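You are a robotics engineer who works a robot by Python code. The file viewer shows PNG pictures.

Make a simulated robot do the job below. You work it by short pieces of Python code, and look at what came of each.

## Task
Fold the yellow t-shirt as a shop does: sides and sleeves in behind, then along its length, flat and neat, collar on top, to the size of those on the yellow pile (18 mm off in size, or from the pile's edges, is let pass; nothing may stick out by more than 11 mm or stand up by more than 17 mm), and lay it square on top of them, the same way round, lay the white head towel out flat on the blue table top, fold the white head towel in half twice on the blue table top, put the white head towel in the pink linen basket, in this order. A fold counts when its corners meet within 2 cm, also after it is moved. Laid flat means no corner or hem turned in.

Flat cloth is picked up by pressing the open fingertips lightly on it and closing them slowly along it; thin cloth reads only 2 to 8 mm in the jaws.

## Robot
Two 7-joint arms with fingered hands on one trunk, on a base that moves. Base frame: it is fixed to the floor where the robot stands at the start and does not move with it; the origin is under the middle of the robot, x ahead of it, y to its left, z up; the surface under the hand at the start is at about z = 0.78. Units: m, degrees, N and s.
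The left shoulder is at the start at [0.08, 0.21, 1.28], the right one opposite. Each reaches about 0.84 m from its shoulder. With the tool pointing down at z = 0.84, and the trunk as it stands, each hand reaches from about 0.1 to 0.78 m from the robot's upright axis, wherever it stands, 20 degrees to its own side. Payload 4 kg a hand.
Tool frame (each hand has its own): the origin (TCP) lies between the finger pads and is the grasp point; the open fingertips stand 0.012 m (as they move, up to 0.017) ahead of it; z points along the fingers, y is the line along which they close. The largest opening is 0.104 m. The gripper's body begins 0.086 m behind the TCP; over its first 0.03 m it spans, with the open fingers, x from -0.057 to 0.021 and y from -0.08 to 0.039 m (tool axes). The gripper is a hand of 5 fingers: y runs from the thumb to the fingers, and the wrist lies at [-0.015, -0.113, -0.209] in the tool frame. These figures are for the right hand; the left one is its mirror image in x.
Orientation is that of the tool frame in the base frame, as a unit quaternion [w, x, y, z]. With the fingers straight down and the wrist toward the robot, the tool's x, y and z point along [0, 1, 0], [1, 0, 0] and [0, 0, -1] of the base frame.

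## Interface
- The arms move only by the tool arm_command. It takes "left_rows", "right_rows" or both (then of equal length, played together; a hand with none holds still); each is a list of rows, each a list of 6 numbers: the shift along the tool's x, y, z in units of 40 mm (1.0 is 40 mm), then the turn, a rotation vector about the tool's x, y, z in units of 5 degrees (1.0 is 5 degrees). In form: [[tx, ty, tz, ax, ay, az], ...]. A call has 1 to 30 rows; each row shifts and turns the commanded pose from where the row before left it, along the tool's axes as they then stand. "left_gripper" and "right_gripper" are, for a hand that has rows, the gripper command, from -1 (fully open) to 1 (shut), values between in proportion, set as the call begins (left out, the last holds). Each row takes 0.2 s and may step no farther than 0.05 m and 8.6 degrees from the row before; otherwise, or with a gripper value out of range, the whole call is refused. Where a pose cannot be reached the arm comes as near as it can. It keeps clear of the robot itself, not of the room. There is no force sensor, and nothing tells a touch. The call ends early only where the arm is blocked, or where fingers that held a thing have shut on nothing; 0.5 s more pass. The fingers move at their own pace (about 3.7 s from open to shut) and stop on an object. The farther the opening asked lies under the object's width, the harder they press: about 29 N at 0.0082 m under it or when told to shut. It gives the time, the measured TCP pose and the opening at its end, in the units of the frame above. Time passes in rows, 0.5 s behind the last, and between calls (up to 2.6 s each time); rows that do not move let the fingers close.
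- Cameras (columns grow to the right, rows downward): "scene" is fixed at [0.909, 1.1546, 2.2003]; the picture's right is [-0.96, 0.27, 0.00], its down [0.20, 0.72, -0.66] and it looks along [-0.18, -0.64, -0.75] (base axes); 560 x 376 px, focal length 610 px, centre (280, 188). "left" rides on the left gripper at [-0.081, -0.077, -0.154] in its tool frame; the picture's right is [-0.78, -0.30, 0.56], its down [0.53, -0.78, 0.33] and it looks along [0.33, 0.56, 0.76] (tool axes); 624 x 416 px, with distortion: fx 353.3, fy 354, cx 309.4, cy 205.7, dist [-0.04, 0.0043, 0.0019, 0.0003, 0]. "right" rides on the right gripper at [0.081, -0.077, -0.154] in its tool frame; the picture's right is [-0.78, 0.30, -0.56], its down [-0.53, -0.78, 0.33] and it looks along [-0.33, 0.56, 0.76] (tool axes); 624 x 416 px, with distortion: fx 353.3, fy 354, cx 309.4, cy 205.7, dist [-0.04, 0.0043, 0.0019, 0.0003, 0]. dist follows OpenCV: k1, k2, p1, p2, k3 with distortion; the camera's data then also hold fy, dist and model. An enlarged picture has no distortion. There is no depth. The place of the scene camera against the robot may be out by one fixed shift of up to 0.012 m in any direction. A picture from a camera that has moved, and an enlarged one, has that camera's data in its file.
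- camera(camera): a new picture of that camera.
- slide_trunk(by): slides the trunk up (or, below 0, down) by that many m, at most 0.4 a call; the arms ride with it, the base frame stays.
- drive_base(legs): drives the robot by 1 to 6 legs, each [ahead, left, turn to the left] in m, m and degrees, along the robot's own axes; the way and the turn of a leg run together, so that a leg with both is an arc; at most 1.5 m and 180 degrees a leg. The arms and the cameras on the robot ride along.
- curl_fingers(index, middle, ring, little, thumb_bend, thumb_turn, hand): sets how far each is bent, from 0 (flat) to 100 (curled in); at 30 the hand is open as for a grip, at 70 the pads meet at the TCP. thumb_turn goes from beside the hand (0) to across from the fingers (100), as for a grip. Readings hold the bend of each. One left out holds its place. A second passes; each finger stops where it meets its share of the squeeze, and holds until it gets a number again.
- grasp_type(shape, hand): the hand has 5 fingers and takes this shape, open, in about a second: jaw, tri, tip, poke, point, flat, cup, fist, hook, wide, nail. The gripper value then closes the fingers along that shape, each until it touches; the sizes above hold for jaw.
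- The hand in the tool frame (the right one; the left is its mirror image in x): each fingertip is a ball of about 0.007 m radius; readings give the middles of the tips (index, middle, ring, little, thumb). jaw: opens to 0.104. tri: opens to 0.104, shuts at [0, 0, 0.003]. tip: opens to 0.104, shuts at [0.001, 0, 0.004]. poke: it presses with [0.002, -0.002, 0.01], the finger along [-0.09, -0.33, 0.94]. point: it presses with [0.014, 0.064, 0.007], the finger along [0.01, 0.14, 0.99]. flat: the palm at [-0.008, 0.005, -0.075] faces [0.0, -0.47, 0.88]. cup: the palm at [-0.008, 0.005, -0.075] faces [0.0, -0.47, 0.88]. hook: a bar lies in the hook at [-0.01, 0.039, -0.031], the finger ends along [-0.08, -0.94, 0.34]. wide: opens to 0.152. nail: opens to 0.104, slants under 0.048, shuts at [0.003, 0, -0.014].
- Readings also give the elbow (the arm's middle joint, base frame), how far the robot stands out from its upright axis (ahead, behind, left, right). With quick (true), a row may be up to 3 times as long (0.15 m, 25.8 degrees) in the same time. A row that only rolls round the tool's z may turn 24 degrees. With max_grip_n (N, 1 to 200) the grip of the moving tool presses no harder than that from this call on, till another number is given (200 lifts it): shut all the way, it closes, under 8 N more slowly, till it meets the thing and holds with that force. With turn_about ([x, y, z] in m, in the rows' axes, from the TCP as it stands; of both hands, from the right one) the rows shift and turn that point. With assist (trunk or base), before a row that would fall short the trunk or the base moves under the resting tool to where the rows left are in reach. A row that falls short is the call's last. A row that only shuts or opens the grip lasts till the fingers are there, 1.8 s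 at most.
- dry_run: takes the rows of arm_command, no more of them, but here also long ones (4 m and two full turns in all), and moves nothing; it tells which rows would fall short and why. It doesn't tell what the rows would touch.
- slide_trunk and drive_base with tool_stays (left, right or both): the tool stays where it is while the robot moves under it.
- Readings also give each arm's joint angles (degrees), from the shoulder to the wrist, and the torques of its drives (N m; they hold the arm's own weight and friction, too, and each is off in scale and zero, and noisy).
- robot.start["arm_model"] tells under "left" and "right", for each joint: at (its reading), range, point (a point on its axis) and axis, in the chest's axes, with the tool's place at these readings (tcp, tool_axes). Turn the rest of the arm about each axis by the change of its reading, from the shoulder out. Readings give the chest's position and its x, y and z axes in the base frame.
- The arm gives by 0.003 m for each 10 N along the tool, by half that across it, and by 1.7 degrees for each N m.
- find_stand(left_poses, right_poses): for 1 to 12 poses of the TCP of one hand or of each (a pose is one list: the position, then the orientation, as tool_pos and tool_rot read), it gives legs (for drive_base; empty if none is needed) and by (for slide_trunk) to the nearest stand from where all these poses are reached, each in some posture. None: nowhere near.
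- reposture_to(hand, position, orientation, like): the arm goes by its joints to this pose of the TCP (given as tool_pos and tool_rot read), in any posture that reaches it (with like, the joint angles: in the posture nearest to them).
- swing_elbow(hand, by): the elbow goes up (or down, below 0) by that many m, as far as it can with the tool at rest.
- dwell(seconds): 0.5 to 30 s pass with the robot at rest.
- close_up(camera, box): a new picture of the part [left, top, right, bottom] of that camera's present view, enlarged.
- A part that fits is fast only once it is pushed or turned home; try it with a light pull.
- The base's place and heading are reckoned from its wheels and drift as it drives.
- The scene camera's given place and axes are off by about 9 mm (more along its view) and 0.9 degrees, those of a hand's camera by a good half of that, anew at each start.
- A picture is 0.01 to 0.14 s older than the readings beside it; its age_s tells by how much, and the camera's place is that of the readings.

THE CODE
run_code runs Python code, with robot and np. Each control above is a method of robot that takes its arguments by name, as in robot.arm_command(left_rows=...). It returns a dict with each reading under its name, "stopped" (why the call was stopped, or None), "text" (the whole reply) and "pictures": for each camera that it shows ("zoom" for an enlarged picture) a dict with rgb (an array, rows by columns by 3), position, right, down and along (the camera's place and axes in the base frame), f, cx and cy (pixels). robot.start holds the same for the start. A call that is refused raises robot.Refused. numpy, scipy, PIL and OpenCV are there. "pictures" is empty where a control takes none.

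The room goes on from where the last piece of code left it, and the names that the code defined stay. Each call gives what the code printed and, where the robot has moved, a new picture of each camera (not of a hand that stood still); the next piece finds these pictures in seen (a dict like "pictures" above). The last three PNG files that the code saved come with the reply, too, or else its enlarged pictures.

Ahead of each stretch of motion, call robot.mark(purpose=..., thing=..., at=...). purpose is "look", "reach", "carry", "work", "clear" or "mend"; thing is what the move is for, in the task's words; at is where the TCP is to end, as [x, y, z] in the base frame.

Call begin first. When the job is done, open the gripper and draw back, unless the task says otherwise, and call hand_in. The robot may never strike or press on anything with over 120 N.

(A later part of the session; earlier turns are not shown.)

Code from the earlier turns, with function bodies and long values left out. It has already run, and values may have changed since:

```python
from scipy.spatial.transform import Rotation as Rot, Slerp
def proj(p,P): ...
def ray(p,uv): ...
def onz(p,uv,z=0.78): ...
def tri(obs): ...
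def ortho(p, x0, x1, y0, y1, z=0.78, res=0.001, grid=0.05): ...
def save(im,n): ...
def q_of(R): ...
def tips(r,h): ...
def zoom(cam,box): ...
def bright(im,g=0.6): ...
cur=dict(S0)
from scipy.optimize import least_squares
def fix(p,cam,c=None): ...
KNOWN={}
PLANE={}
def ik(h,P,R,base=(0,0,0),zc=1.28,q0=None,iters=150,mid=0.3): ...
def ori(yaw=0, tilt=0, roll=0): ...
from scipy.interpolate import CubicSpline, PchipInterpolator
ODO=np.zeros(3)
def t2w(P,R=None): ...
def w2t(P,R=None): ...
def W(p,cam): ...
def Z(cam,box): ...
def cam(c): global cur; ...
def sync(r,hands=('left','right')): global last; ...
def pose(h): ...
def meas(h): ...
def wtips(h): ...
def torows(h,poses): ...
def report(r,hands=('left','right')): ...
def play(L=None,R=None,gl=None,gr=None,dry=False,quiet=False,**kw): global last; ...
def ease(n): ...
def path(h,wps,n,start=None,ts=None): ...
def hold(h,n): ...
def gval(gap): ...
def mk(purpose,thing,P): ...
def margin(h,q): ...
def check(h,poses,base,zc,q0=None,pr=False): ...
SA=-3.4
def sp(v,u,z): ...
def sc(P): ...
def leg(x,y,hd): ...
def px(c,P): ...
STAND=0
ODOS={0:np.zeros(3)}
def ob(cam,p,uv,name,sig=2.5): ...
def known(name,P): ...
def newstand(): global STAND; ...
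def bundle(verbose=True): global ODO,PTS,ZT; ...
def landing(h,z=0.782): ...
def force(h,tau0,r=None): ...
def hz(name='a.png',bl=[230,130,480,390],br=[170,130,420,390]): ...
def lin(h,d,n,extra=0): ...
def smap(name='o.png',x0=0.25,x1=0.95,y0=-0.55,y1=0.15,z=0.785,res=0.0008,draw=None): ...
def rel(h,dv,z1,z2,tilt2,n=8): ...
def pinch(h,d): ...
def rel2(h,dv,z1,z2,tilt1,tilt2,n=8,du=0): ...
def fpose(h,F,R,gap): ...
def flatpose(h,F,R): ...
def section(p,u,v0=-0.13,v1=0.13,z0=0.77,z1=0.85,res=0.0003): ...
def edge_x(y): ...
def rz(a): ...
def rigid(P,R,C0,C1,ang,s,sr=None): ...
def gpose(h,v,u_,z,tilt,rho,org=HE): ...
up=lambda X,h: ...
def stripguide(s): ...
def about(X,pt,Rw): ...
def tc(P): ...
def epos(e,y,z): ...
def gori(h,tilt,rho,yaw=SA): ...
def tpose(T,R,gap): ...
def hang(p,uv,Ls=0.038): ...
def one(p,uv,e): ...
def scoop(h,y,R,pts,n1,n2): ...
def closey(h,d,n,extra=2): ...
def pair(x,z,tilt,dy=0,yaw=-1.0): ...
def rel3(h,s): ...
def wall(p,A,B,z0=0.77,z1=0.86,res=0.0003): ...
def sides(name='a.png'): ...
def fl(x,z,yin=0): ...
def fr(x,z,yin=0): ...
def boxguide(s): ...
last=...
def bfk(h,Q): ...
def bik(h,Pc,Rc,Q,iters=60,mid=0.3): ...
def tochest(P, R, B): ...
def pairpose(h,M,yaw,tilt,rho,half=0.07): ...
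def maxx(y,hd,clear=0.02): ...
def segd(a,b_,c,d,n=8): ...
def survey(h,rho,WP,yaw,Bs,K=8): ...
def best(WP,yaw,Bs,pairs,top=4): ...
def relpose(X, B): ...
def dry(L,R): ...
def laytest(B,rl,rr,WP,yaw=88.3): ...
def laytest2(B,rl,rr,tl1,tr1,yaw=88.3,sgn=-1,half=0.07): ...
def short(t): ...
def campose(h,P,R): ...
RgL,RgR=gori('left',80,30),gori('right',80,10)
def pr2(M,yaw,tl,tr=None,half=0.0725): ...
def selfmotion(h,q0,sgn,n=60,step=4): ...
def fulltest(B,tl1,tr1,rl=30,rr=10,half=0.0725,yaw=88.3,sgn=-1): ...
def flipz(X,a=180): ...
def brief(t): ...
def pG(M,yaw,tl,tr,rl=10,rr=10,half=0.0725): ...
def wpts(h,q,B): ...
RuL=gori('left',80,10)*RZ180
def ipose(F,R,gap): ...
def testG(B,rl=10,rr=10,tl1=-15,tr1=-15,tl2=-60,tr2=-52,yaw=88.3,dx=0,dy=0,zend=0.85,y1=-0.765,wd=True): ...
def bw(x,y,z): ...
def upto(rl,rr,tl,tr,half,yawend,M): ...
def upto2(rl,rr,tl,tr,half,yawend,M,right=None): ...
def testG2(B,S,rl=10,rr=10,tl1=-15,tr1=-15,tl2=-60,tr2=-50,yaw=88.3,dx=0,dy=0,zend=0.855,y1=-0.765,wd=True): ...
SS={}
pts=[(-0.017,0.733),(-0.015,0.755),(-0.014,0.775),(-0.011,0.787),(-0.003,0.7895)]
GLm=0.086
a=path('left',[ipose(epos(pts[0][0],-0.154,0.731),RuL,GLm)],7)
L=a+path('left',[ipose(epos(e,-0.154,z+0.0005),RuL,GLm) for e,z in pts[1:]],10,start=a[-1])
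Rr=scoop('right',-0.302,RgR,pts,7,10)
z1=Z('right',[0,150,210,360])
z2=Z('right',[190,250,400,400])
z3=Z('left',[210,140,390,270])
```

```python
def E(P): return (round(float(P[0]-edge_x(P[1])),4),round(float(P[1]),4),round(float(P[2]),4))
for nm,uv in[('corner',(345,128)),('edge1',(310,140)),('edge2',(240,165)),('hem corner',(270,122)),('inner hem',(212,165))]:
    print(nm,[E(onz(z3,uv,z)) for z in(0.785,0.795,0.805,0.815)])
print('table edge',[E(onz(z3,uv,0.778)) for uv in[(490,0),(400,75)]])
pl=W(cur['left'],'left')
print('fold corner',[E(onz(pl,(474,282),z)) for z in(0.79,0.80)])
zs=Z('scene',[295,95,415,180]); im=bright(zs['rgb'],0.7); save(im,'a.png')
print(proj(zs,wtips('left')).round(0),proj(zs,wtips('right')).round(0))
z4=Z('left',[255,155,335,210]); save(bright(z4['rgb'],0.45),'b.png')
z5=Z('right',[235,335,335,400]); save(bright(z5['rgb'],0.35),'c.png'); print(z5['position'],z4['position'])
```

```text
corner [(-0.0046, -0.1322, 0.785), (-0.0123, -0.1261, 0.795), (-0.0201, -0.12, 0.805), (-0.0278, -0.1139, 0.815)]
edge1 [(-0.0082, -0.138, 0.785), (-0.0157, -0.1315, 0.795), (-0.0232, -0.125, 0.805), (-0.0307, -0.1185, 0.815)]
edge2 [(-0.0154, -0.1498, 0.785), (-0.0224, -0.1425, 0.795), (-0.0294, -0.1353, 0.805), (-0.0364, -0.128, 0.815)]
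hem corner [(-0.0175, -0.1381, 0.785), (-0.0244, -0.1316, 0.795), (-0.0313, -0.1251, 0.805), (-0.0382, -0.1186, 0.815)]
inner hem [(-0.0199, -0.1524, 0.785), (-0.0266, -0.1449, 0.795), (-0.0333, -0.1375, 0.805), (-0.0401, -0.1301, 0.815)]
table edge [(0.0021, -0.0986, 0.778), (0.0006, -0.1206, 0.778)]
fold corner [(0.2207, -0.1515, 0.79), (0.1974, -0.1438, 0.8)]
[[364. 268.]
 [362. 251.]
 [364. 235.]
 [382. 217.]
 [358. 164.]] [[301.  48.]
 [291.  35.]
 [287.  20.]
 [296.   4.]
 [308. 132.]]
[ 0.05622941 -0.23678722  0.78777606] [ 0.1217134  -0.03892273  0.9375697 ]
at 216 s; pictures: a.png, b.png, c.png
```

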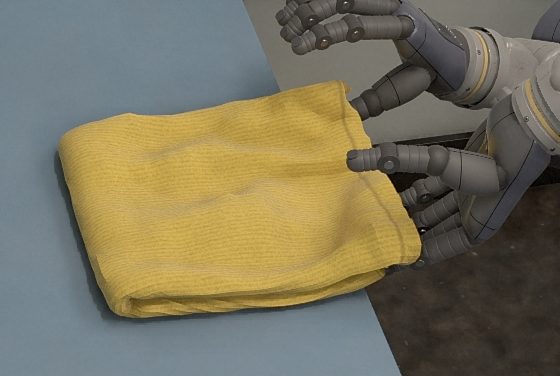

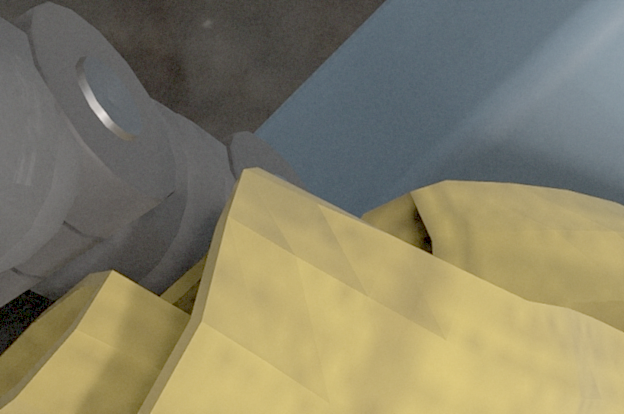

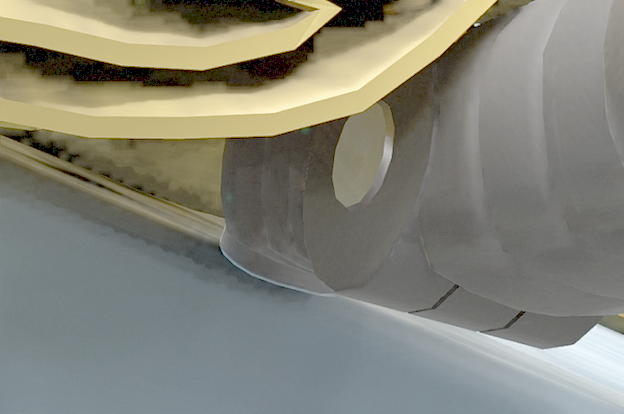

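```python
L=closey('left',-0.038,15,2); Rr=closey('right',0.035,14,3)
mk('reach','yellow t-shirt',Rr[-1][0])
r=play(L,Rr,gl=1,gr=1,max_grip_n=9)
for h in('left','right'): print(h,[E(p) for p in wtips(h)],r[h+'_bend'])
cam('left');cam('right');cam('scene'); hz()
save(bright(Z('scene',[295,95,415,180])['rgb'],0.7),'b.png')
```

```text
t 220.1 stopped None base [-0.4233, -0.203, -2.9] chest z 1.0989
left [ 0.2331 -0.1543  0.8026] err mm [ 0.4 -1.1  0.1] deg 0.3 gap 0.0 q [16, 37, -50, 82, 12, -66, -153] elb [-0.17  0.06  0.85]
right [ 0.2253 -0.3021  0.8011] err mm [ 0.4  0.4 -0.7] deg 0.6 gap 0.0 q [23, 29, -72, 53, 56, 56, -25] elb [-0.24 -0.49  0.83]
left [(-0.0005, -0.1491, 0.7973), (-0.0027, -0.1668, 0.798), (-0.0094, -0.1809, 0.8038), (-0.0237, -0.1932, 0.8034), (0.0018, -0.1552, 0.8147)] [69.0, 71.0, 72.0, 72.0, 70.0, 100.0]
right [(0.0008, -0.2958, 0.8052), (0.0036, -0.3132, 0.8043), (0.0008, -0.3293, 0.7996), (-0.008, -0.3464, 0.8024), (-0.002, -0.3027, 0.7903)] [68.0, 71.0, 72.0, 72.0, 70.0, 100.0]
at 220 s; pictures: scene, right, left, a.png, b.png
```

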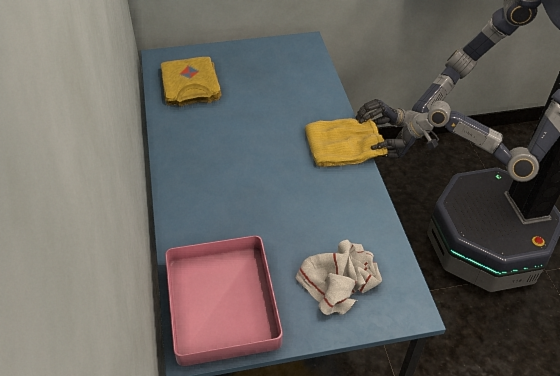

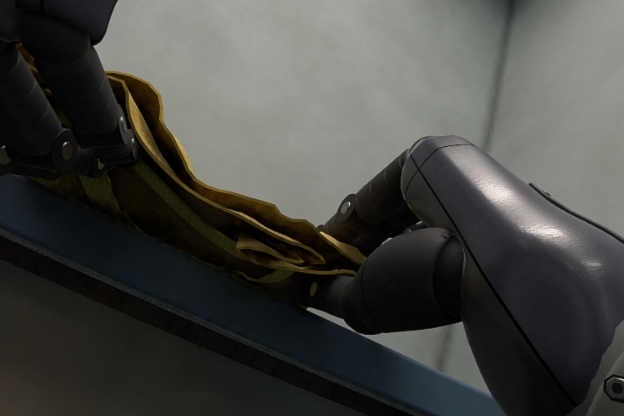

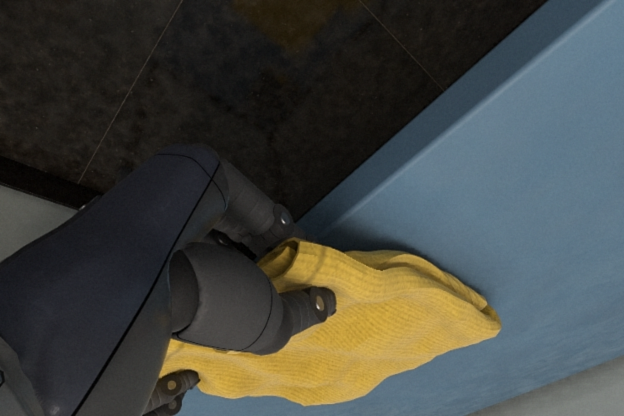

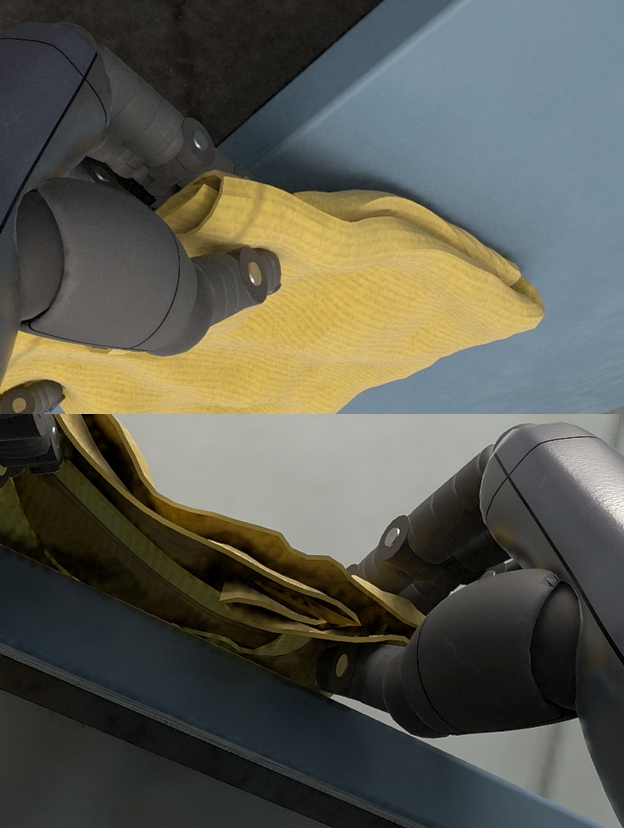

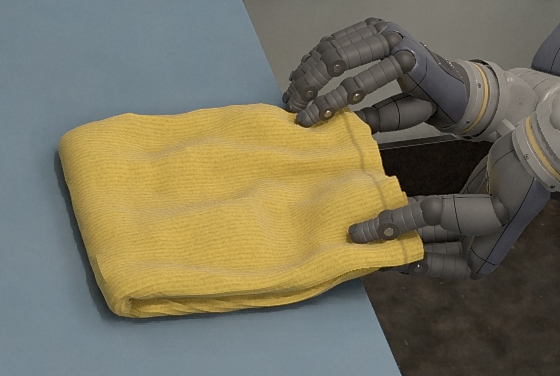

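```python
HALF=0.0748
def pG(M,yaw,tl,tr,rl=10,rr=10,half=None):
    half=HALF if half is None else half
    return flipz(pairpose('left',M,yaw,tl,rl,half)),pairpose('right',M,yaw,tr,rr,half)
def pairpath(S,n,v=None):
    # S: list of (M,yaw,tl,tr) incl. the start; one smooth path for both hands
    A=np.array([list(s[0])+list(s[1:4]) for s in S],float)
    d=np.linalg.norm(np.diff(A[:,:3],axis=0),axis=1)+0.15*np.radians(np.hypot(np.diff(A[:,3]),np.abs(np.diff(A[:,4:6],axis=0)).max(1)))+1e-5
    ts=np.concatenate([[0],np.cumsum(d)])/d.sum(); X=PchipInterpolator(ts,A)(ease(n))
    PP=[pG(x[:3],*x[3:]) for x in X]; return [p[0] for p in PP],[p[1] for p in PP]
M0=(pose('left')[0]+pose('right')[0])/2; print(M0)
S=[(M0,SA,80,80),((0.227,-0.248,0.825),SA+6,76,76),((0.224,-0.282,0.855),SA+16,66,66),((0.215,-0.32,0.90),SA+27,48,48),((0.195,-0.35,0.95),SA+38,30,30),((0.16,-0.39,1.0),SA+50,12,10)]
B=(0.229,-0.515,14,1.17); print(testG2(B,S))
L,Rr=pairpath(S[:3],9)
mk('carry','yellow t-shirt',Rr[-1][0])
r=play(L,Rr)
print(testG2(B,S[3:]))
cam('left');cam('right');cam('scene')
save(bright(Z('right',[0,100,420,380])['rgb'],0.5),'a.png')
save(bright(Z('scene',[290,80,420,180])['rgb'],0.7),'b.png')
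```

```text
[ 0.22883966 -0.2278356   0.80216623]
OK
t 223.3 stopped None base [-0.4233, -0.203, -2.9] chest z 1.0985
left [ 0.2077 -0.2097  0.8544] err mm [-0.  -0.7 -0.6] deg 0.7 gap 0.0 q [-3, 53, -42, 74, 14, -92, -130] elb [-0.1  -0.    0.91]
right [ 0.2403 -0.3558  0.8538] err mm [ 0.  -0.8 -1.2] deg 0.2 gap 0.0 q [50, 44, -88, 72, 52, 26, -3] elb [-0.24 -0.59  0.88]
OK
at 224 s; pictures: scene, right, left, a.png, b.png
```

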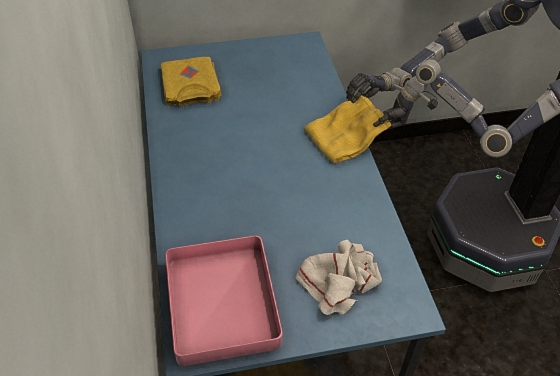

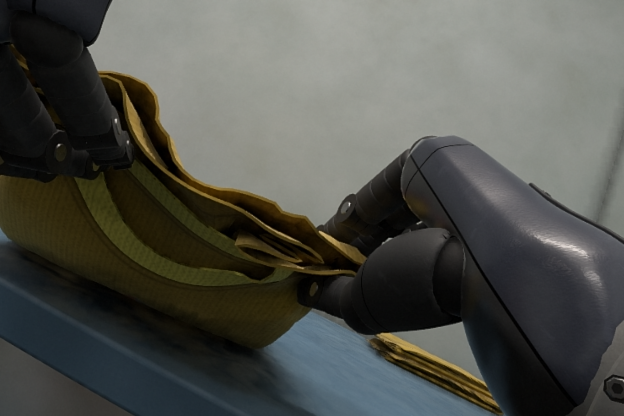

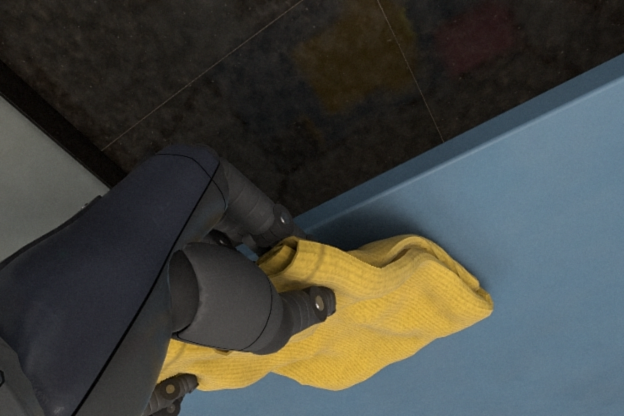

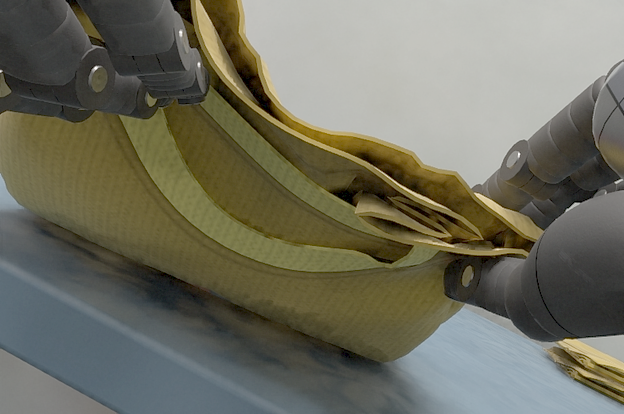

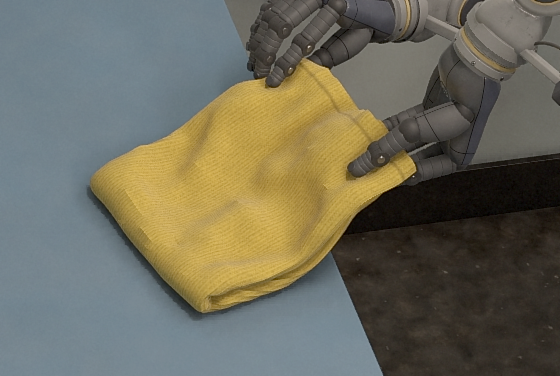

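```python
B=(0.229,-0.515,14,1.17)
Mc=relpose((np.array([0.760,-0.735,1.085]),rz(88.3)),B); yc=Mc[1].as_euler('zyx',degrees=True)[0]; print(Mc[0],yc)
S2=[S[2],((0.222,-0.31,0.90),SA+27,48,48),((0.215,-0.33,0.95),SA+38,28,28),((0.195,-0.36,1.0),SA+50,10,8),((0.12,-0.45,1.015),SA+64,-2,-2),(Mc[0],yc,-10,-10)]
L,Rr=pairpath(S2,28)
for h,X in(('left',L),('right',Rr)):
    rows=np.array(torows(h,X)[0]); print(np.linalg.norm(rows[:,3:],axis=1).max()*5,np.linalg.norm(rows[:,:3],axis=1).max()*0.04)
t=brief(dry(L,Rr)); print(t, testG2(B,S2[1:]))
if t=='OK':
    mk('carry','yellow t-shirt',Rr[-1][0])
    r=play(L,Rr)
    cam('left');cam('right');cam('scene')
    save(bright(Z('scene',[360,20,540,150])['rgb'],0.6),'b.png')
```

```text
[ 0.01794661 -0.56905365  1.0135    ] 71.31646873991103
6.147185175189734 0.028971867970808272
6.834875365569058 0.022375360033447592
OK OK
t 232.0 stopped None base [-0.4233, -0.203, -2.9] chest z 1.099
left [-0.0537 -0.5471  1.0105] err mm [-0.8 -2.  -3. ] deg 0.3 gap 0.0 q [-48, 74, -5, 55, 36, -89, -45] elb [-0.15 -0.21  1.  ]
right [ 0.0905 -0.5943  1.0126] err mm [ 1.7 -1.3 -0.9] deg 0.4 gap 0.0 q [47, 102, -81, 38, -60, 107, 111] elb [-0.17 -0.65  1.16]
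at 232 s; pictures: scene, right, left, b.png
```

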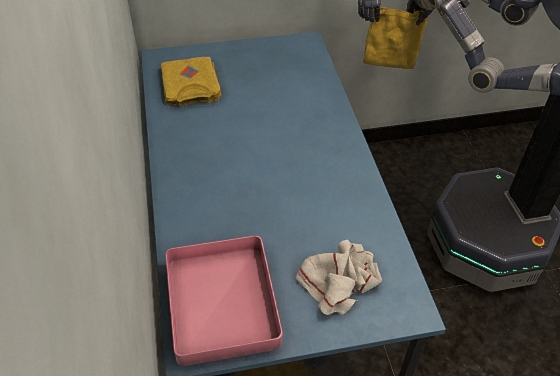

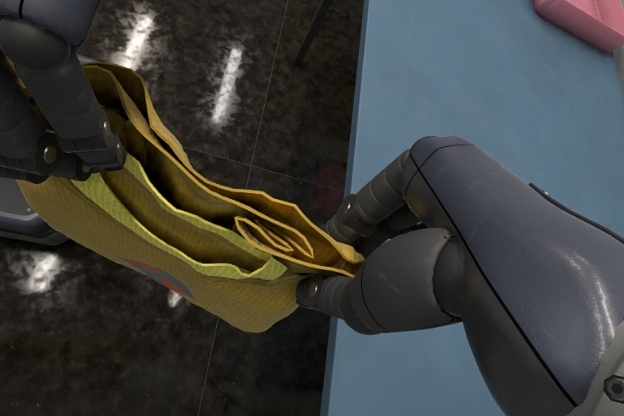

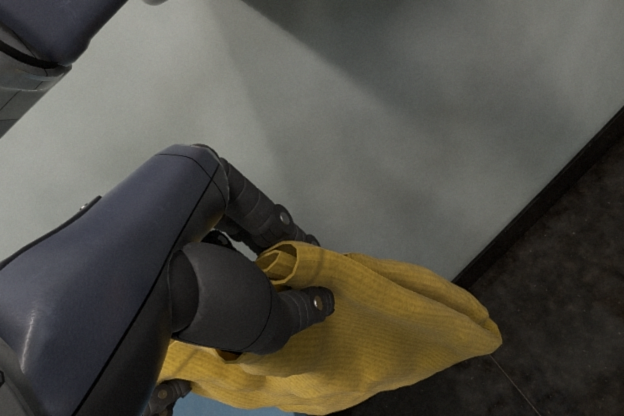

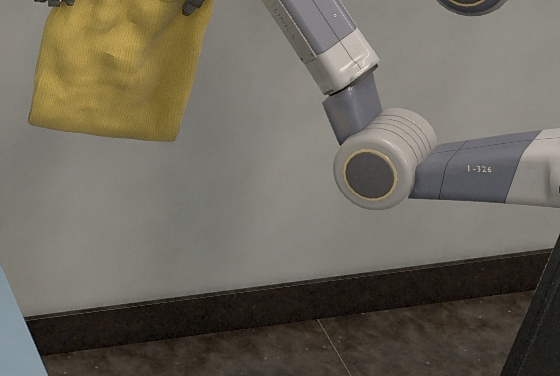

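```python
pl=W(cur['left'],'left'); ps=W(cur['scene'],'scene')
print('wall foot',onz(pl,(466,286),0).round(3),onz(pl,(622,124),0).round(3), onz(ps,(372,141),0).round(3),onz(ps,(510,119),0).round(3))
zl=Z('left',[340,230,520,380]); zs=Z('scene',[350,0,450,80]); save(bright(zl['rgb'],0.7),'a.png'); save(bright(zs['rgb'],0.7),'b.png')
def laywp(y1=-0.765,zend=0.85,dx=0,dy=0,tl2=-60,tr2=-50,yaw=88.3):
    o=np.array([dx,dy,0])
    return [(np.array(m)+o,yaw,a,c) for m,a,c in[((0.760,y1,1.045),-12,-12),((0.761,-0.73,1.02),-24,-24),((0.762,-0.69,0.99),-38,-36),((0.764,-0.62,0.915),-52,-46),((0.765,-0.60,zend),tl2,tr2)]]
for y,hd,zc_ in[(-0.505,14,1.17),(-0.505,10,1.17),(-0.505,18,1.17),(-0.495,14,1.17),(-0.505,14,1.14)]:
    B=(round(float(maxx(y,hd)),3),y,hd,zc_); PP=[pG(*a) for a in laywp()]
    print(B,brief(dry([relpose(p[0],B) for p in PP],[relpose(p[1],B) for p in PP])))
```

```text
wall foot [ 0.034 -0.983  0.   ] [-0.614 -0.956  0.   ] [-0.165 -0.978  0.   ] [-0.957 -0.957  0.   ]
(0.229, -0.505, 14, 1.17) OK
(0.235, -0.505, 10, 1.17) OK
(0.222, -0.505, 18, 1.17) OK
(0.23, -0.495, 14, 1.17) OK
(0.229, -0.505, 14, 1.14) OK
at 232 s; pictures: scene, a.png, b.png
```

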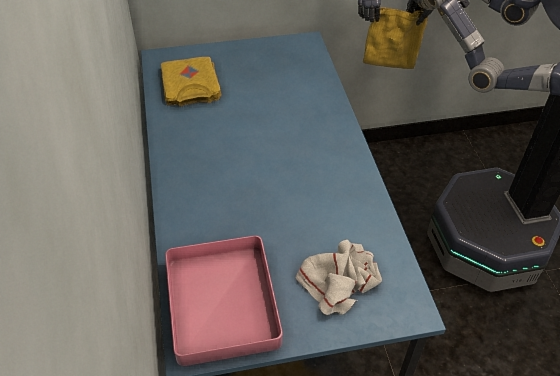

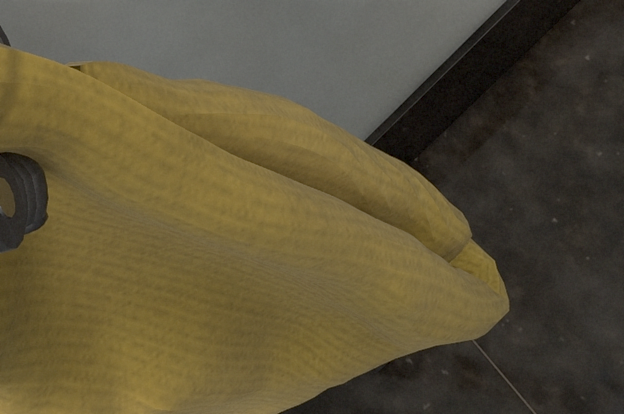

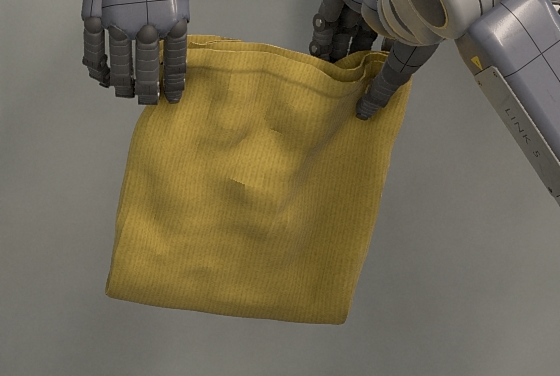

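```python
Mm=(meas('left')[0]+meas('right')[0])/2; Rp=rz(yc)
loc=lambda P:Rp.inv().apply(P-Mm).round(4)
C,e=tri([(zl,(507,312)),(zs,(345,323))]); print('near bottom',loc(C),e)
def onplane(p,uv,P0,n):
    d=ray(p,uv); return p['position']+d*((P0-p['position'])@n)/(d@n)
n_=Rp.apply([1,0,0])
for nm,uv in[('near bottom',(345,323)),('far bottom',(107,296)),('near top',(410,75)),('far side',(135,125))]: print(nm,loc(onplane(zs,uv,C if 'bottom' in nm else Mm,n_)))
print('thumb',loc(onplane(zs,(364,112),wtips('left')[4],n_)),loc(wtips('left')[4]))
B=(0.229,-0.505,14,1.17)
mk('carry','yellow t-shirt',np.array([0.835,-0.725,1.085]))
r=robot.slide_trunk(by=0.07); sync(r); print(r['stopped'])
lg=leg(*B[:3]); print(lg)
r=robot.drive_base(legs=[lg]); sync(r); newstand(); report(r)
```

```text
near bottom [ 0.0147  0.0913 -0.2017] [0.001281185331789102, 0.0012811853317892684]
near bottom [ 0.0147  0.0901 -0.2008]
far bottom [ 0.0147 -0.1015 -0.1857]
near top [0.     0.1031 0.0162]
far side [ 0.     -0.0957 -0.0373]
thumb [ 0.0102  0.0727 -0.0105] [ 0.0102  0.0742 -0.0062]
None
[0.6249608185336609, -0.3642328653979972, 16.983531260088977]
t 239.2 stopped None base [0.2219, -0.4927, 14.5] chest z 1.1697
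left [ 0.6754 -0.7124  1.0809] err mm [0. 0. 0.] deg 0.0 gap 0.0 q [-48, 74, -5, 55, 36, -89, -45] elb [ 0.48 -0.42  1.07]
right [ 0.8267 -0.7144  1.0827] err mm [0. 0. 0.] deg 0.0 gap 0.0 q [45, 96, -65, 38, -76, 113, 113] elb [ 0.6  -0.84  1.19]
at 239 s; pictures: scene, right, left
```

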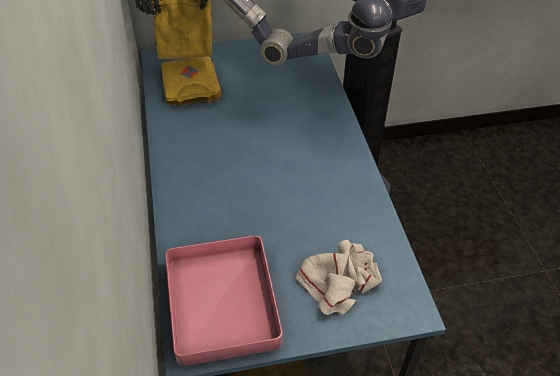

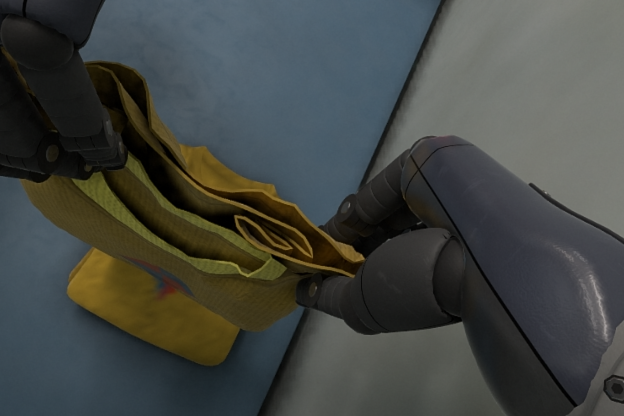

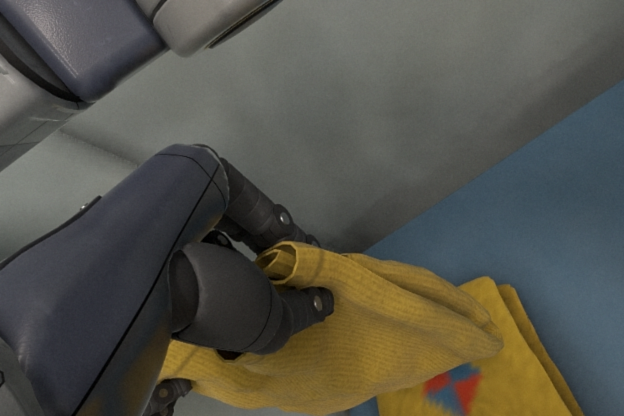

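```python
zl=Z('left',[350,240,624,416]); zr=Z('right',[40,200,310,380]); zs=Z('scene',[120,0,270,110])
save(bright(zl['rgb'],0.65),'a.png'); save(bright(zr['rgb'],0.65),'b.png'); save(bright(zs['rgb'],0.7),'c.png')
print(KNOWN.keys(), ODO)
print(proj(zs,wtips('left')).round(0),proj(zs,wtips('right')).round(0))
```

```text
dict_keys(['r0', 'l0', 'r1', 'l1', 'r2', 'l2', 'r3', 'l3', 'r4', 'l4', 'r0b', 'r4b', 'l4b', 'r4c', 'l4c']) [-0.00203901 -0.00116206 -0.0014579 ]
[[320.  17.]
 [303.  16.]
 [289.  15.]
 [274.   3.]
 [316.  26.]] [[172.  38.]
 [154.  40.]
 [137.  39.]
 [118.  35.]
 [163.  28.]]
at 240 s; pictures: a.png, b.png, c.png
```

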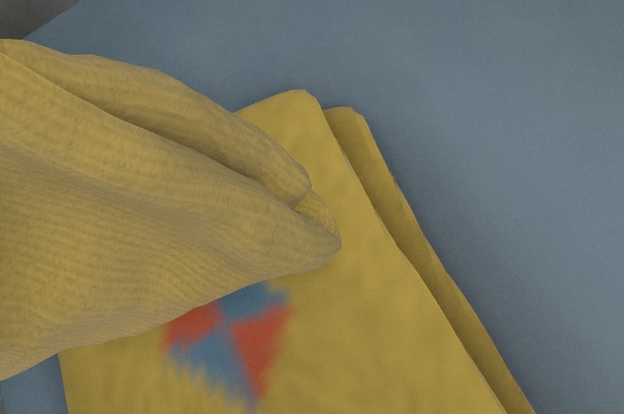

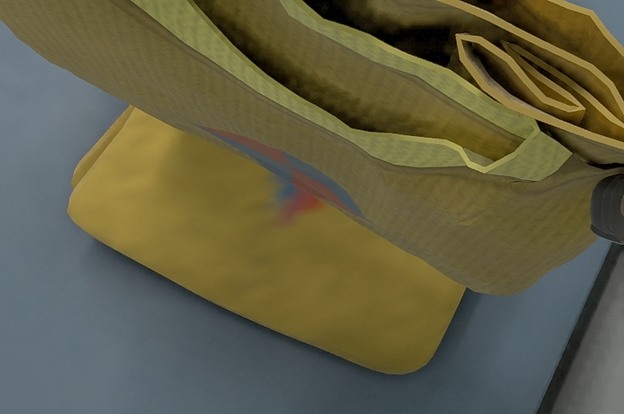

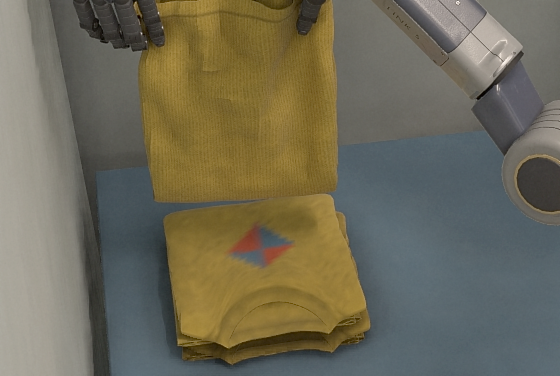

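```python
rs1=zoom('scene',[135,0,215,54]); rs2=zoom('scene',[150,48,240,110]); rl1=zoom('left',[400,345,505,416]); rr1=zoom('right',[130,250,220,310])
save(np.vstack([bright(rs1['rgb'],0.55),bright(rs2['rgb'],0.7)]),'a.png'); save(np.vstack([bright(rl1['rgb'],0.65),bright(rr1['rgb'],0.65)]),'b.png')
print(rs1['rgb'].shape,rs2['rgb'].shape,rl1['rgb'].shape,rr1['rgb'].shape)
print(proj(W(rs1,'scene'),wtips('left')).round(0),proj(W(rs1,'scene'),wtips('right')).round(0))
print({k:v.round(4) for k,v in PTS.items()}); print(PLANE)
```

```text
(376, 560, 3) (376, 560, 3) (414, 624, 3) (414, 624, 3)
[[501.  34.]
 [466.  33.]
 [437.  30.]
 [407.   7.]
 [493.  53.]] [[199.  77.]
 [163.  82.]
 [128.  80.]
 [ 89.  72.]
 [182.  57.]]
{'colF': array([0.6576, 0.0549, 0.7829]), 'colFi': array([0.6668, 0.0443, 0.7834]), 'colN': array([0.5424, 0.0624, 0.783 ]), 'colNi': array([0.5319, 0.0528, 0.7838]), 'hFL': array([ 0.1982, -0.2095,  0.7789]), 'hFR': array([ 0.1987, -0.2616,  0.7668]), 'hL': array([ 0.2177, -0.1528,  0.7513]), 'hR': array([ 0.1958, -0.3382,  0.7622]), 'hemF': array([ 0.7511, -0.4532,  0.784 ]), 'hemN': array([ 0.3879, -0.43  ,  0.7846]), 'pLF': array([ 0.817 , -0.5533,  0.7874]), 'pLN': array([ 0.7125, -0.5464,  0.7878]), 'pTF': array([ 0.8173, -0.5557,  0.8075]), 'pTN': array([ 0.7118, -0.5529,  0.8082]), 'pitF': array([ 0.7714, -0.1615,  0.7836]), 'pitN': array([ 0.4032, -0.1388,  0.7836]), 'slvFb': array([ 0.8065, -0.1787,  0.7845]), 'slvFt': array([ 0.8748, -0.0845,  0.7837]), 'slvNb': array([ 0.3682, -0.1515,  0.7859]), 'slvNt': array([ 0.312 , -0.0475,  0.7839])}
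{'colF': (0.005, 0.002), 'colFi': (0.005, 0.002), 'colN': (0.005, 0.002), 'colNi': (0.005, 0.002), 'slvFt': (0.005, 0.002), 'slvFb': (0.005, 0.002), 'pitF': (0.005, 0.002), 'hemF': (0.005, 0.002), 'hemN': (0.005, 0.002), 'pitN': (0.005, 0.002), 'slvNb': (0.005, 0.002), 'slvNt': (0.005, 0.002)}
at 240 s; pictures: a.png, b.png
```

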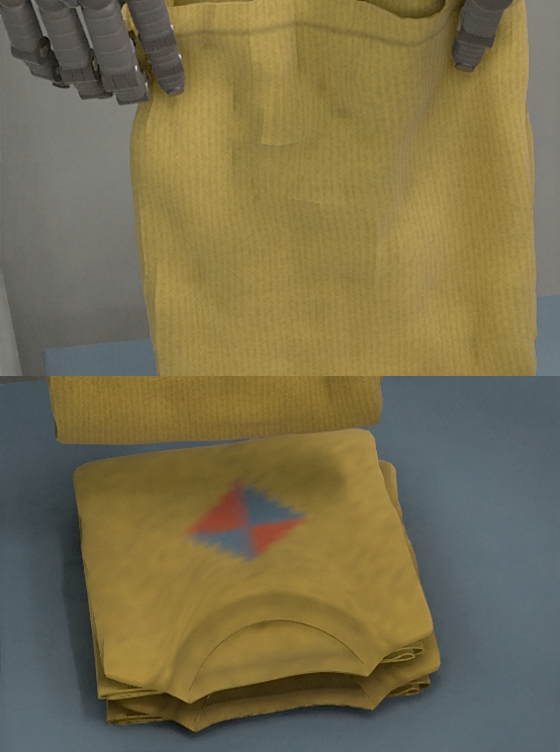

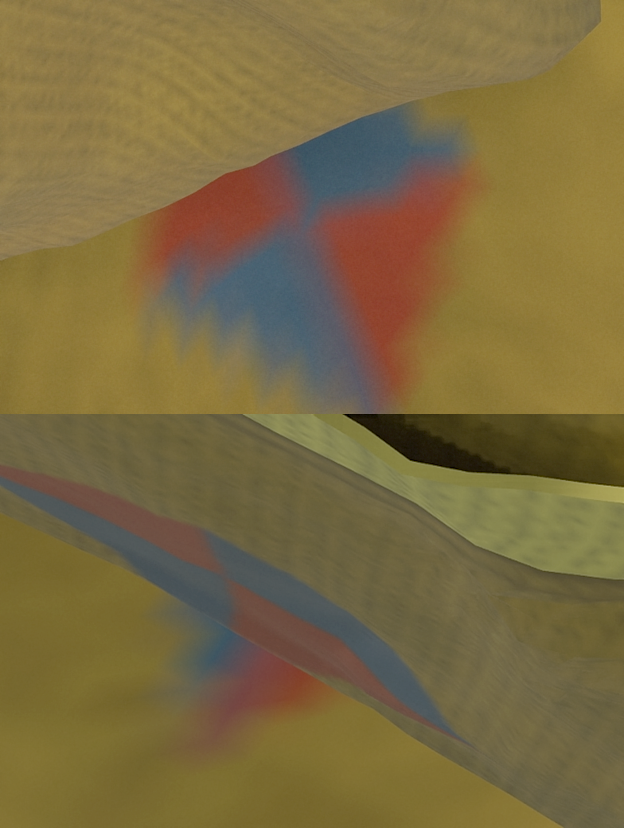

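```python
TL=tips(last,'left'); TR=tips(last,'right')
kn=[(TL[4],(468,58)),(TR[0],(172,82)),(TR[1],(132,88)),(TR[2],(96,84))]
lg_={'c':[('scene',rs2,(247,148)),('left',rl1,(308,220))],'n':[('scene',rs2,(305,142)),('left',rl1,(478,170))],'f':[('scene',rs2,(186,158)),('left',rl1,(142,285))],'e':[('scene',rs2,(240,102)),('right',rr1,(190,341))]}
sg={'c':3,'n':6,'f':6,'e':8}
def fitodo(kn,rs,pts,sg,zp=(0.819,0.003),prior=None,sp=(0.012,0.012,0.012)):
    prior=ODO.copy() if prior is None else prior; names=list(pts)
    def res(x):
        Bm=Rot.from_euler('z',x[2]); T=np.array([x[0],x[1],0]); r=[]
        for P,uv in kn: r+=list((proj(fix(rs,'scene'),Bm.apply(P)+T)-uv)/4)
        for i,n in enumerate(names):
            P=x[3+3*i:6+3*i]
            for c,p,uv in pts[n]:
                X=P if c=='scene' else Bm.inv().apply(P-T)
                r+=list((proj(fix(p,c),X)-uv)/sg[n])
            r.append((P[2]-zp[0])/zp[1])
        c0=np.array([b0[0],b0[1],0]); d=(Bm.apply(c0)+T)-(Rot.from_euler('z',prior[2]).apply(c0)+[prior[0],prior[1],0])
        return np.array(r+[d[0]/sp[0],d[1]/sp[1],(x[2]-prior[2])/sp[2]])
    b0=last['robot x, y, heading']
    x0=np.concatenate([prior]+[onz(W(pts[n][0][1],pts[n][0][0]),pts[n][0][2],zp[0]) for n in names])
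    s=least_squares(res,x0,x_scale=0.01); print('res',s.fun.round(1)); print('ODO',(s.x[:3]*1000).round(1),{n:s.x[3+3*i:6+3*i].round(4) for i,n in enumerate(names)})
    return s.x[:3]
o=fitodo(kn,rs1,lg_,sg)
old=meas('right')[0]; ODO=o; ODOS[STAND]=o.copy(); print('shift at hand',(meas('right')[0]-old).round(4), meas('left')[0].round(4), meas('right')[0].round(4))
ims=[]
for c,box in(('scene',[140,40,250,120]),('left',[350,240,624,416]),('right',[40,200,310,380])):
    ims.append(bright(ortho(Z(c,box),0.64,0.90,-0.83,-0.52,z=0.815,res=0.0006,grid=0.05),0.7))
save(np.vstack([np.hstack(ims[:2]),np.hstack([ims[2],ims[2]*0])]),'a.png')
```

```text
res [-1.3 -0.4 -1.1 -0.2 -0.1 -0.4  0.2  0.   1.8  0.7 -0.6  0.1 -0.3  0.5  0.4 -0.2 -0.   0.1  0.9  0.  -0.3  0.1 -0.3 -0.6 -0.3 -0.1 -0.1 -0.2  1.2 -0.1  0.1]
ODO [11.9 -2.7  0.2] {'c': array([ 0.7566, -0.6985,  0.8182]), 'n': array([ 0.7227, -0.6948,  0.8192]), 'f': array([ 0.7938, -0.6998,  0.8181]), 'e': array([ 0.7588, -0.7518,  0.8183])}
shift at hand [ 0.0151 -0.0002 -0.    ] [ 0.6905 -0.7128  1.0809] [ 0.8418 -0.7145  1.0827]
at 240 s; pictures: a.png
```

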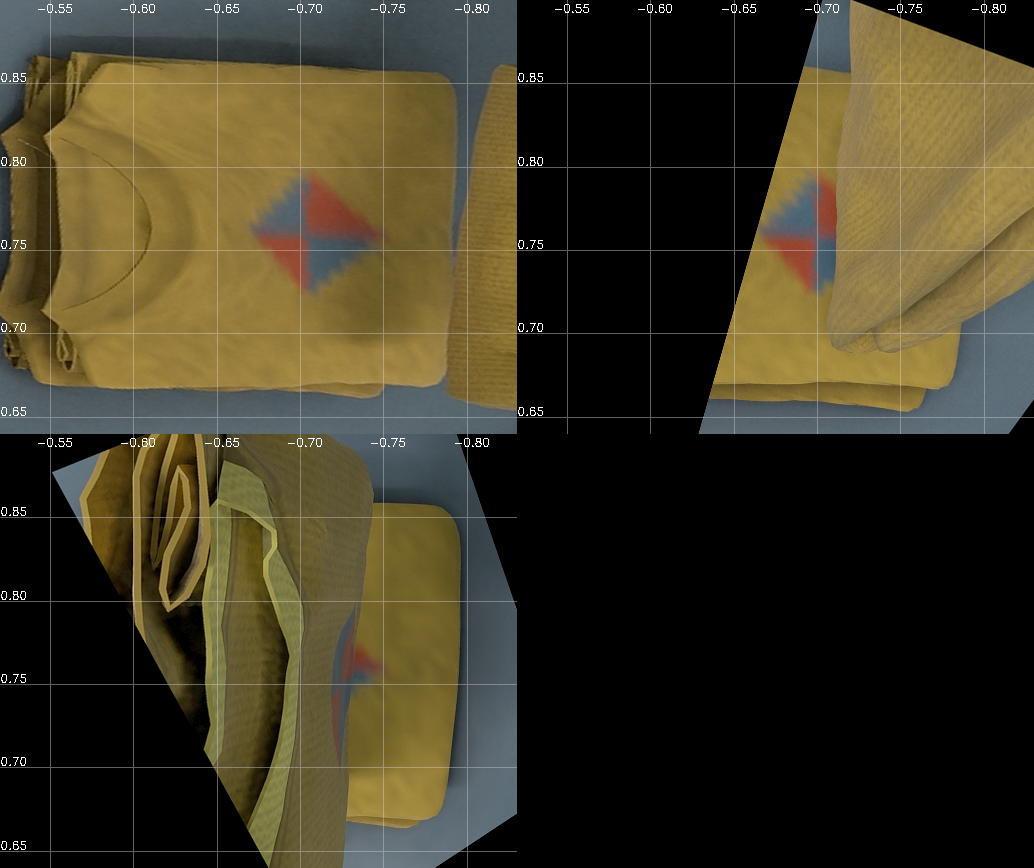

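```python
zl=Z('left',[350,240,624,416]); zr=Z('right',[40,200,310,380]); zs=Z('scene',[120,0,270,110])
print('near bottom',tri([(zl,(338,250)),(zs,(336,190))]))
print('far bottom',tri([(zr,(510,293)),(zs,(154,201))]))
s1=W(rs1,'scene')
for nm,uv in[('near top',(525,20)),('near mid',(535,200)),('far top',(148,105)),('far widest',(131,160)),('far low',(157,370))]:
    print(nm,onplane(s1,uv,np.array([0,-0.712,0]),np.array([0,1,0])).round(4))
print([E_.round(4) for E_ in wtips('left')[[0,1,4]]],[E_.round(4) for E_ in wtips('right')[[0,1,4]]])
print(np.round(meas('left')[1].as_matrix(),2),np.round(meas('right')[1].as_matrix(),2))
pr_=W(cur['right'],'right'); 
save(bright(Z('right',[60,50,380,300])['rgb'],0.6),'a.png')
```

```text
near bottom (array([ 0.67419087, -0.69130956,  0.88526489]), [5.7304471429066864e-05, 5.730447142906421e-05])
far bottom (array([ 0.86685997, -0.74043397,  0.87114769]), [0.0034926675838357125, 0.003492667583835697])
near top [ 0.659  -0.712   1.0849]
near mid [ 0.6619 -0.712   0.9831]
far top [ 0.8464 -0.712   1.0659]
far widest [ 0.8589 -0.712   1.0372]
far low [ 0.8636 -0.712   0.9144]
[array([ 0.6856, -0.7178,  1.0757]), array([ 0.7029, -0.7175,  1.0791]), array([ 0.6924, -0.7018,  1.0757])] [array([ 0.8353, -0.7103,  1.0785]), array([ 0.8527, -0.7138,  1.0761]), array([ 0.8413, -0.7258,  1.0812])]
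[[ 0.99 -0.02  0.17]
 [ 0.01 -0.99 -0.17]
 [ 0.17  0.17 -0.97]] [[-0.98  0.01 -0.18]
 [ 0.04  0.99 -0.17]
 [ 0.18 -0.17 -0.97]]
at 240 s; pictures: a.png
```

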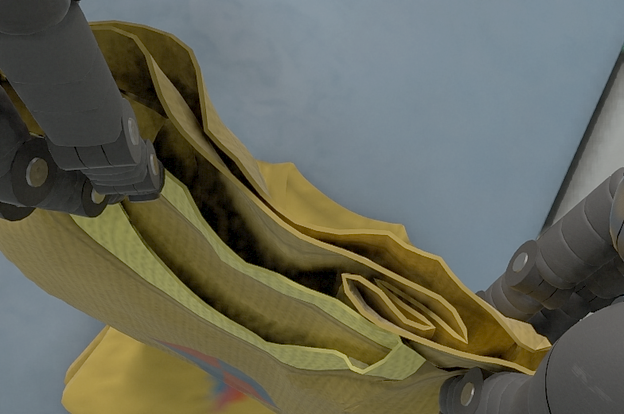

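```python
pr_=W(cur['right'],'right'); pl=W(cur['left'],'left'); ps=W(cur['scene'],'scene')
print('table back edge',[onz(pr_,uv,0.779).round(3) for uv in[(440,2),(369,162),(297,310),(260,405)]])
print('scene table back edge',[onz(ps,uv,0.779).round(3) for uv in[(141,48),(149,170),(163,360)]])
print('table end edge',[onz(pl,uv,0.779).round(3) for uv in[(365,251),(622,81)]])
zc1=Z('scene',[100,0,190,70]); save(bright(zc1['rgb'],0.6),'a.png')
zc2=Z('right',[200,280,400,416]); save(bright(zc2['rgb'],0.5),'b.png')
bb=last['robot x, y, heading']; Bn=(bb[0],bb[1],bb[2],last['chest position'][2])
print('right pts',t2w(wpts('right',last['right_joint angles'],Bn)).round(3)); print(pr_['position'],pl['position'],last['stands out'])
```

```text
table back edge [array([0.417, 0.006, 0.779]), array([ 0.263, -0.388,  0.779]), array([ 0.171, -0.604,  0.779]), array([ 0.139, -0.704,  0.779])]
scene table back edge [array([ 0.918, -0.958,  0.779]), array([ 0.963, -0.275,  0.779]), array([1.004, 0.398, 0.779])]
table end edge [array([-0.001, -0.733,  0.779]), array([-0.302, -0.617,  0.779])]
right pts [[ 0.361 -0.678  1.24 ]
 [ 0.361 -0.678  1.17 ]
 [ 0.438 -0.724  1.18 ]
 [ 0.61  -0.845  1.195]
 [ 0.695 -0.817  1.234]
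 [ 0.884 -0.795  1.306]
 [ 0.875 -0.763  1.245]
 [ 0.834 -0.718  1.086]]
[ 0.03859988 -0.62524044  1.19040631] [-0.11021614 -0.42165855  1.13567528] [0.62, 0.27, 0.3, 0.51]
at 240 s; pictures: a.png, b.png
```

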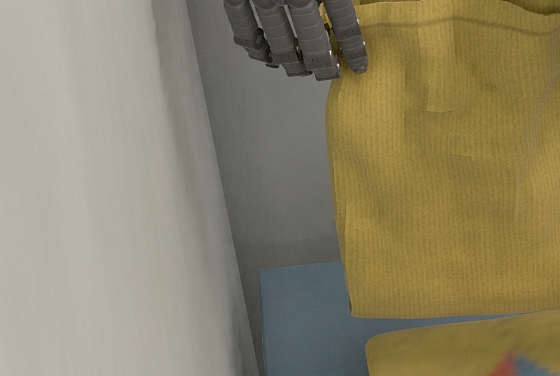

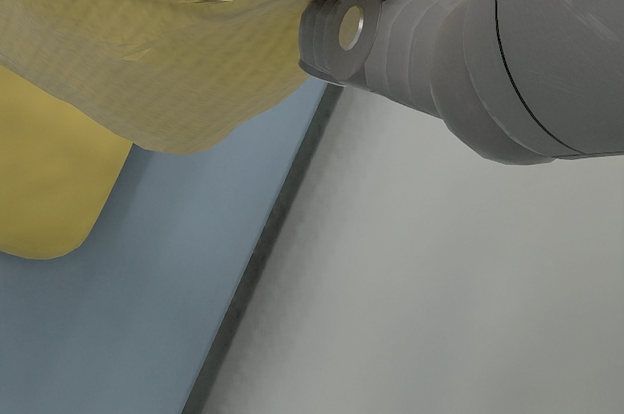

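```python
pr_=cam('right'); pl=cam('left'); ps=cam('scene')
print('table back edge',[onz(pr_,uv,0.779).round(3) for uv in[(440,2),(369,162),(297,310),(260,405)]])
print('table end edge',[onz(pl,uv,0.779).round(3) for uv in[(365,251),(622,81)]])
zc1=Z('scene',[100,0,190,70]); zc2=Z('right',[200,280,400,416])
# wall top of skirting seen in the gap (z about 0.1), room corner in the scene picture
print('gap line z=0.1',[onz(zc2,uv,0.1).round(3) for uv in[(343,88),(203,410)]],'z=0.75',[onz(zc2,uv,0.75).round(3) for uv in[(343,88),(203,410)]])
for uv in[(188,0),(256,370)]: print('room corner',onplane(zc1,uv,np.array([0,-1.03,0]),np.array([0,1,0])).round(3))
print('little finger',onplane(zc1,(226,10),np.array([0,-0.70,0]),np.array([0,1,0])).round(3),wtips('right')[3].round(3))
print(pr_['position'],pl['position'])
save(pr_['rgb'],'a.png')
```

```text
table back edge [array([0.988, 0.075, 0.779]), array([ 0.954, -0.42 ,  0.779]), array([ 0.928, -0.692,  0.779]), array([ 0.927, -0.816,  0.779])]
table end edge [array([ 0.821, -0.929,  0.779]), array([ 0.436, -0.905,  0.779])]
gap line z=0.1 [array([ 1.169, -0.573,  0.1  ]), array([ 1.147, -0.913,  0.1  ])] z=0.75 [array([ 0.955, -0.679,  0.75 ]), array([ 0.945, -0.829,  0.75 ])]
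room corner [ 0.932 -1.03   0.952]
room corner [ 0.937 -1.03   0.628]
little finger [ 0.907 -0.7    1.132] [ 0.887 -0.713  1.087]
[ 0.78716364 -0.76305701  1.26060545] [ 0.58444125 -0.61300369  1.20577445]
at 240 s; pictures: a.png
```

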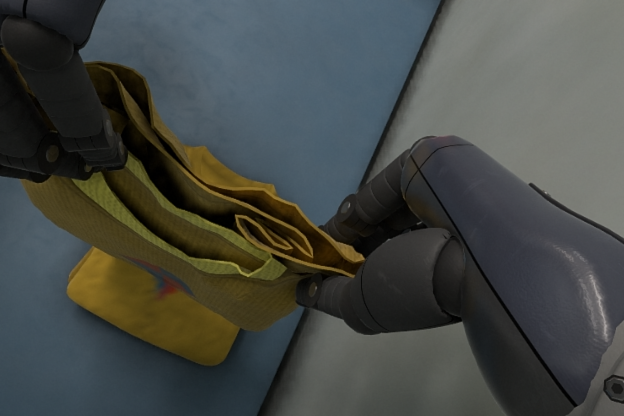

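```python
RL,RR_=10,10
def pairpath(S,n,rr0=None,rr1=None):
    A=np.array([list(s[0])+list(s[1:4]) for s in S],float)
    d=np.linalg.norm(np.diff(A[:,:3],axis=0),axis=1)+0.15*np.radians(np.hypot(np.diff(A[:,3]),np.abs(np.diff(A[:,4:6],axis=0)).max(1)))+1e-5
    ts=np.concatenate([[0],np.cumsum(d)])/d.sum(); e=ease(n); X=PchipInterpolator(ts,A)(e)
    rr0=RR_ if rr0 is None else rr0; rr1=rr0 if rr1 is None else rr1
    PP=[pG(x[:3],*x[3:],RL,rr0+(rr1-rr0)*s) for x,s in zip(X,e)]; return [p[0] for p in PP],[p[1] for p in PP]
Pl,Pr=pose('left')[0],pose('right')[0]; M0=(Pl+Pr)/2; y0=np.degrees(np.arctan2(-(Pl-Pr)[0],(Pl-Pr)[1])); print(M0,y0,np.linalg.norm(Pl-Pr)/2)
HALF=0.0752
SA1=[(M0,y0,-10,-10),((0.760,-0.765,1.06),89.3,-14,-14),((0.7585,-0.783,1.022),89.3,-16,-16)]
L,Rr=pairpath(SA1,10,10,8)
rest=[((0.760,-0.745,1.005),89,-26,-26),((0.763,-0.70,0.97),88.5,-38,-36),((0.767,-0.64,0.91),88,-52,-46),((0.771,-0.60,0.855),87.5,-62,-50)]
PP=[pG(*a,10,8) for a in rest]
t=brief(dry(L+[p[0] for p in PP],Rr+[p[1] for p in PP])); print(t)
if t=='OK':
    mk('carry','yellow t-shirt',Rr[-1][0]); r=play(L,Rr); RR_=8
    cam('left');cam('right');cam('scene')
    zl=Z('left',[350,240,624,416]); zr=Z('right',[20,180,340,400]); zs=Z('scene',[120,0,270,110])
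    save(bright(zl['rgb'],0.65),'a.png'); save(bright(zr['rgb'],0.65),'b.png'); save(bright(zs['rgb'],0.7),'c.png')
```

```text
[ 0.76619544 -0.71363901  1.0818    ] 89.33154866409095 0.07566070644660935
OK
t 242.3 stopped None base [0.222, -0.4928, 14.5] chest z 1.169
left [ 0.6838 -0.782   1.0216] err mm [ 0.5  0.1 -0.4] deg 0.2 gap 0.0 q [-54, 68, -4, 49, 36, -73, -48] elb [ 0.46 -0.44  1.04]
right [ 0.8335 -0.7842  1.0213] err mm [-0.2 -0.3 -0.7] deg 0.3 gap 0.0 q [54, 92, -73, 45, -78, 107, 106] elb [ 0.57 -0.88  1.18]
at 243 s; pictures: scene, right, left, a.png, b.png, c.png
```

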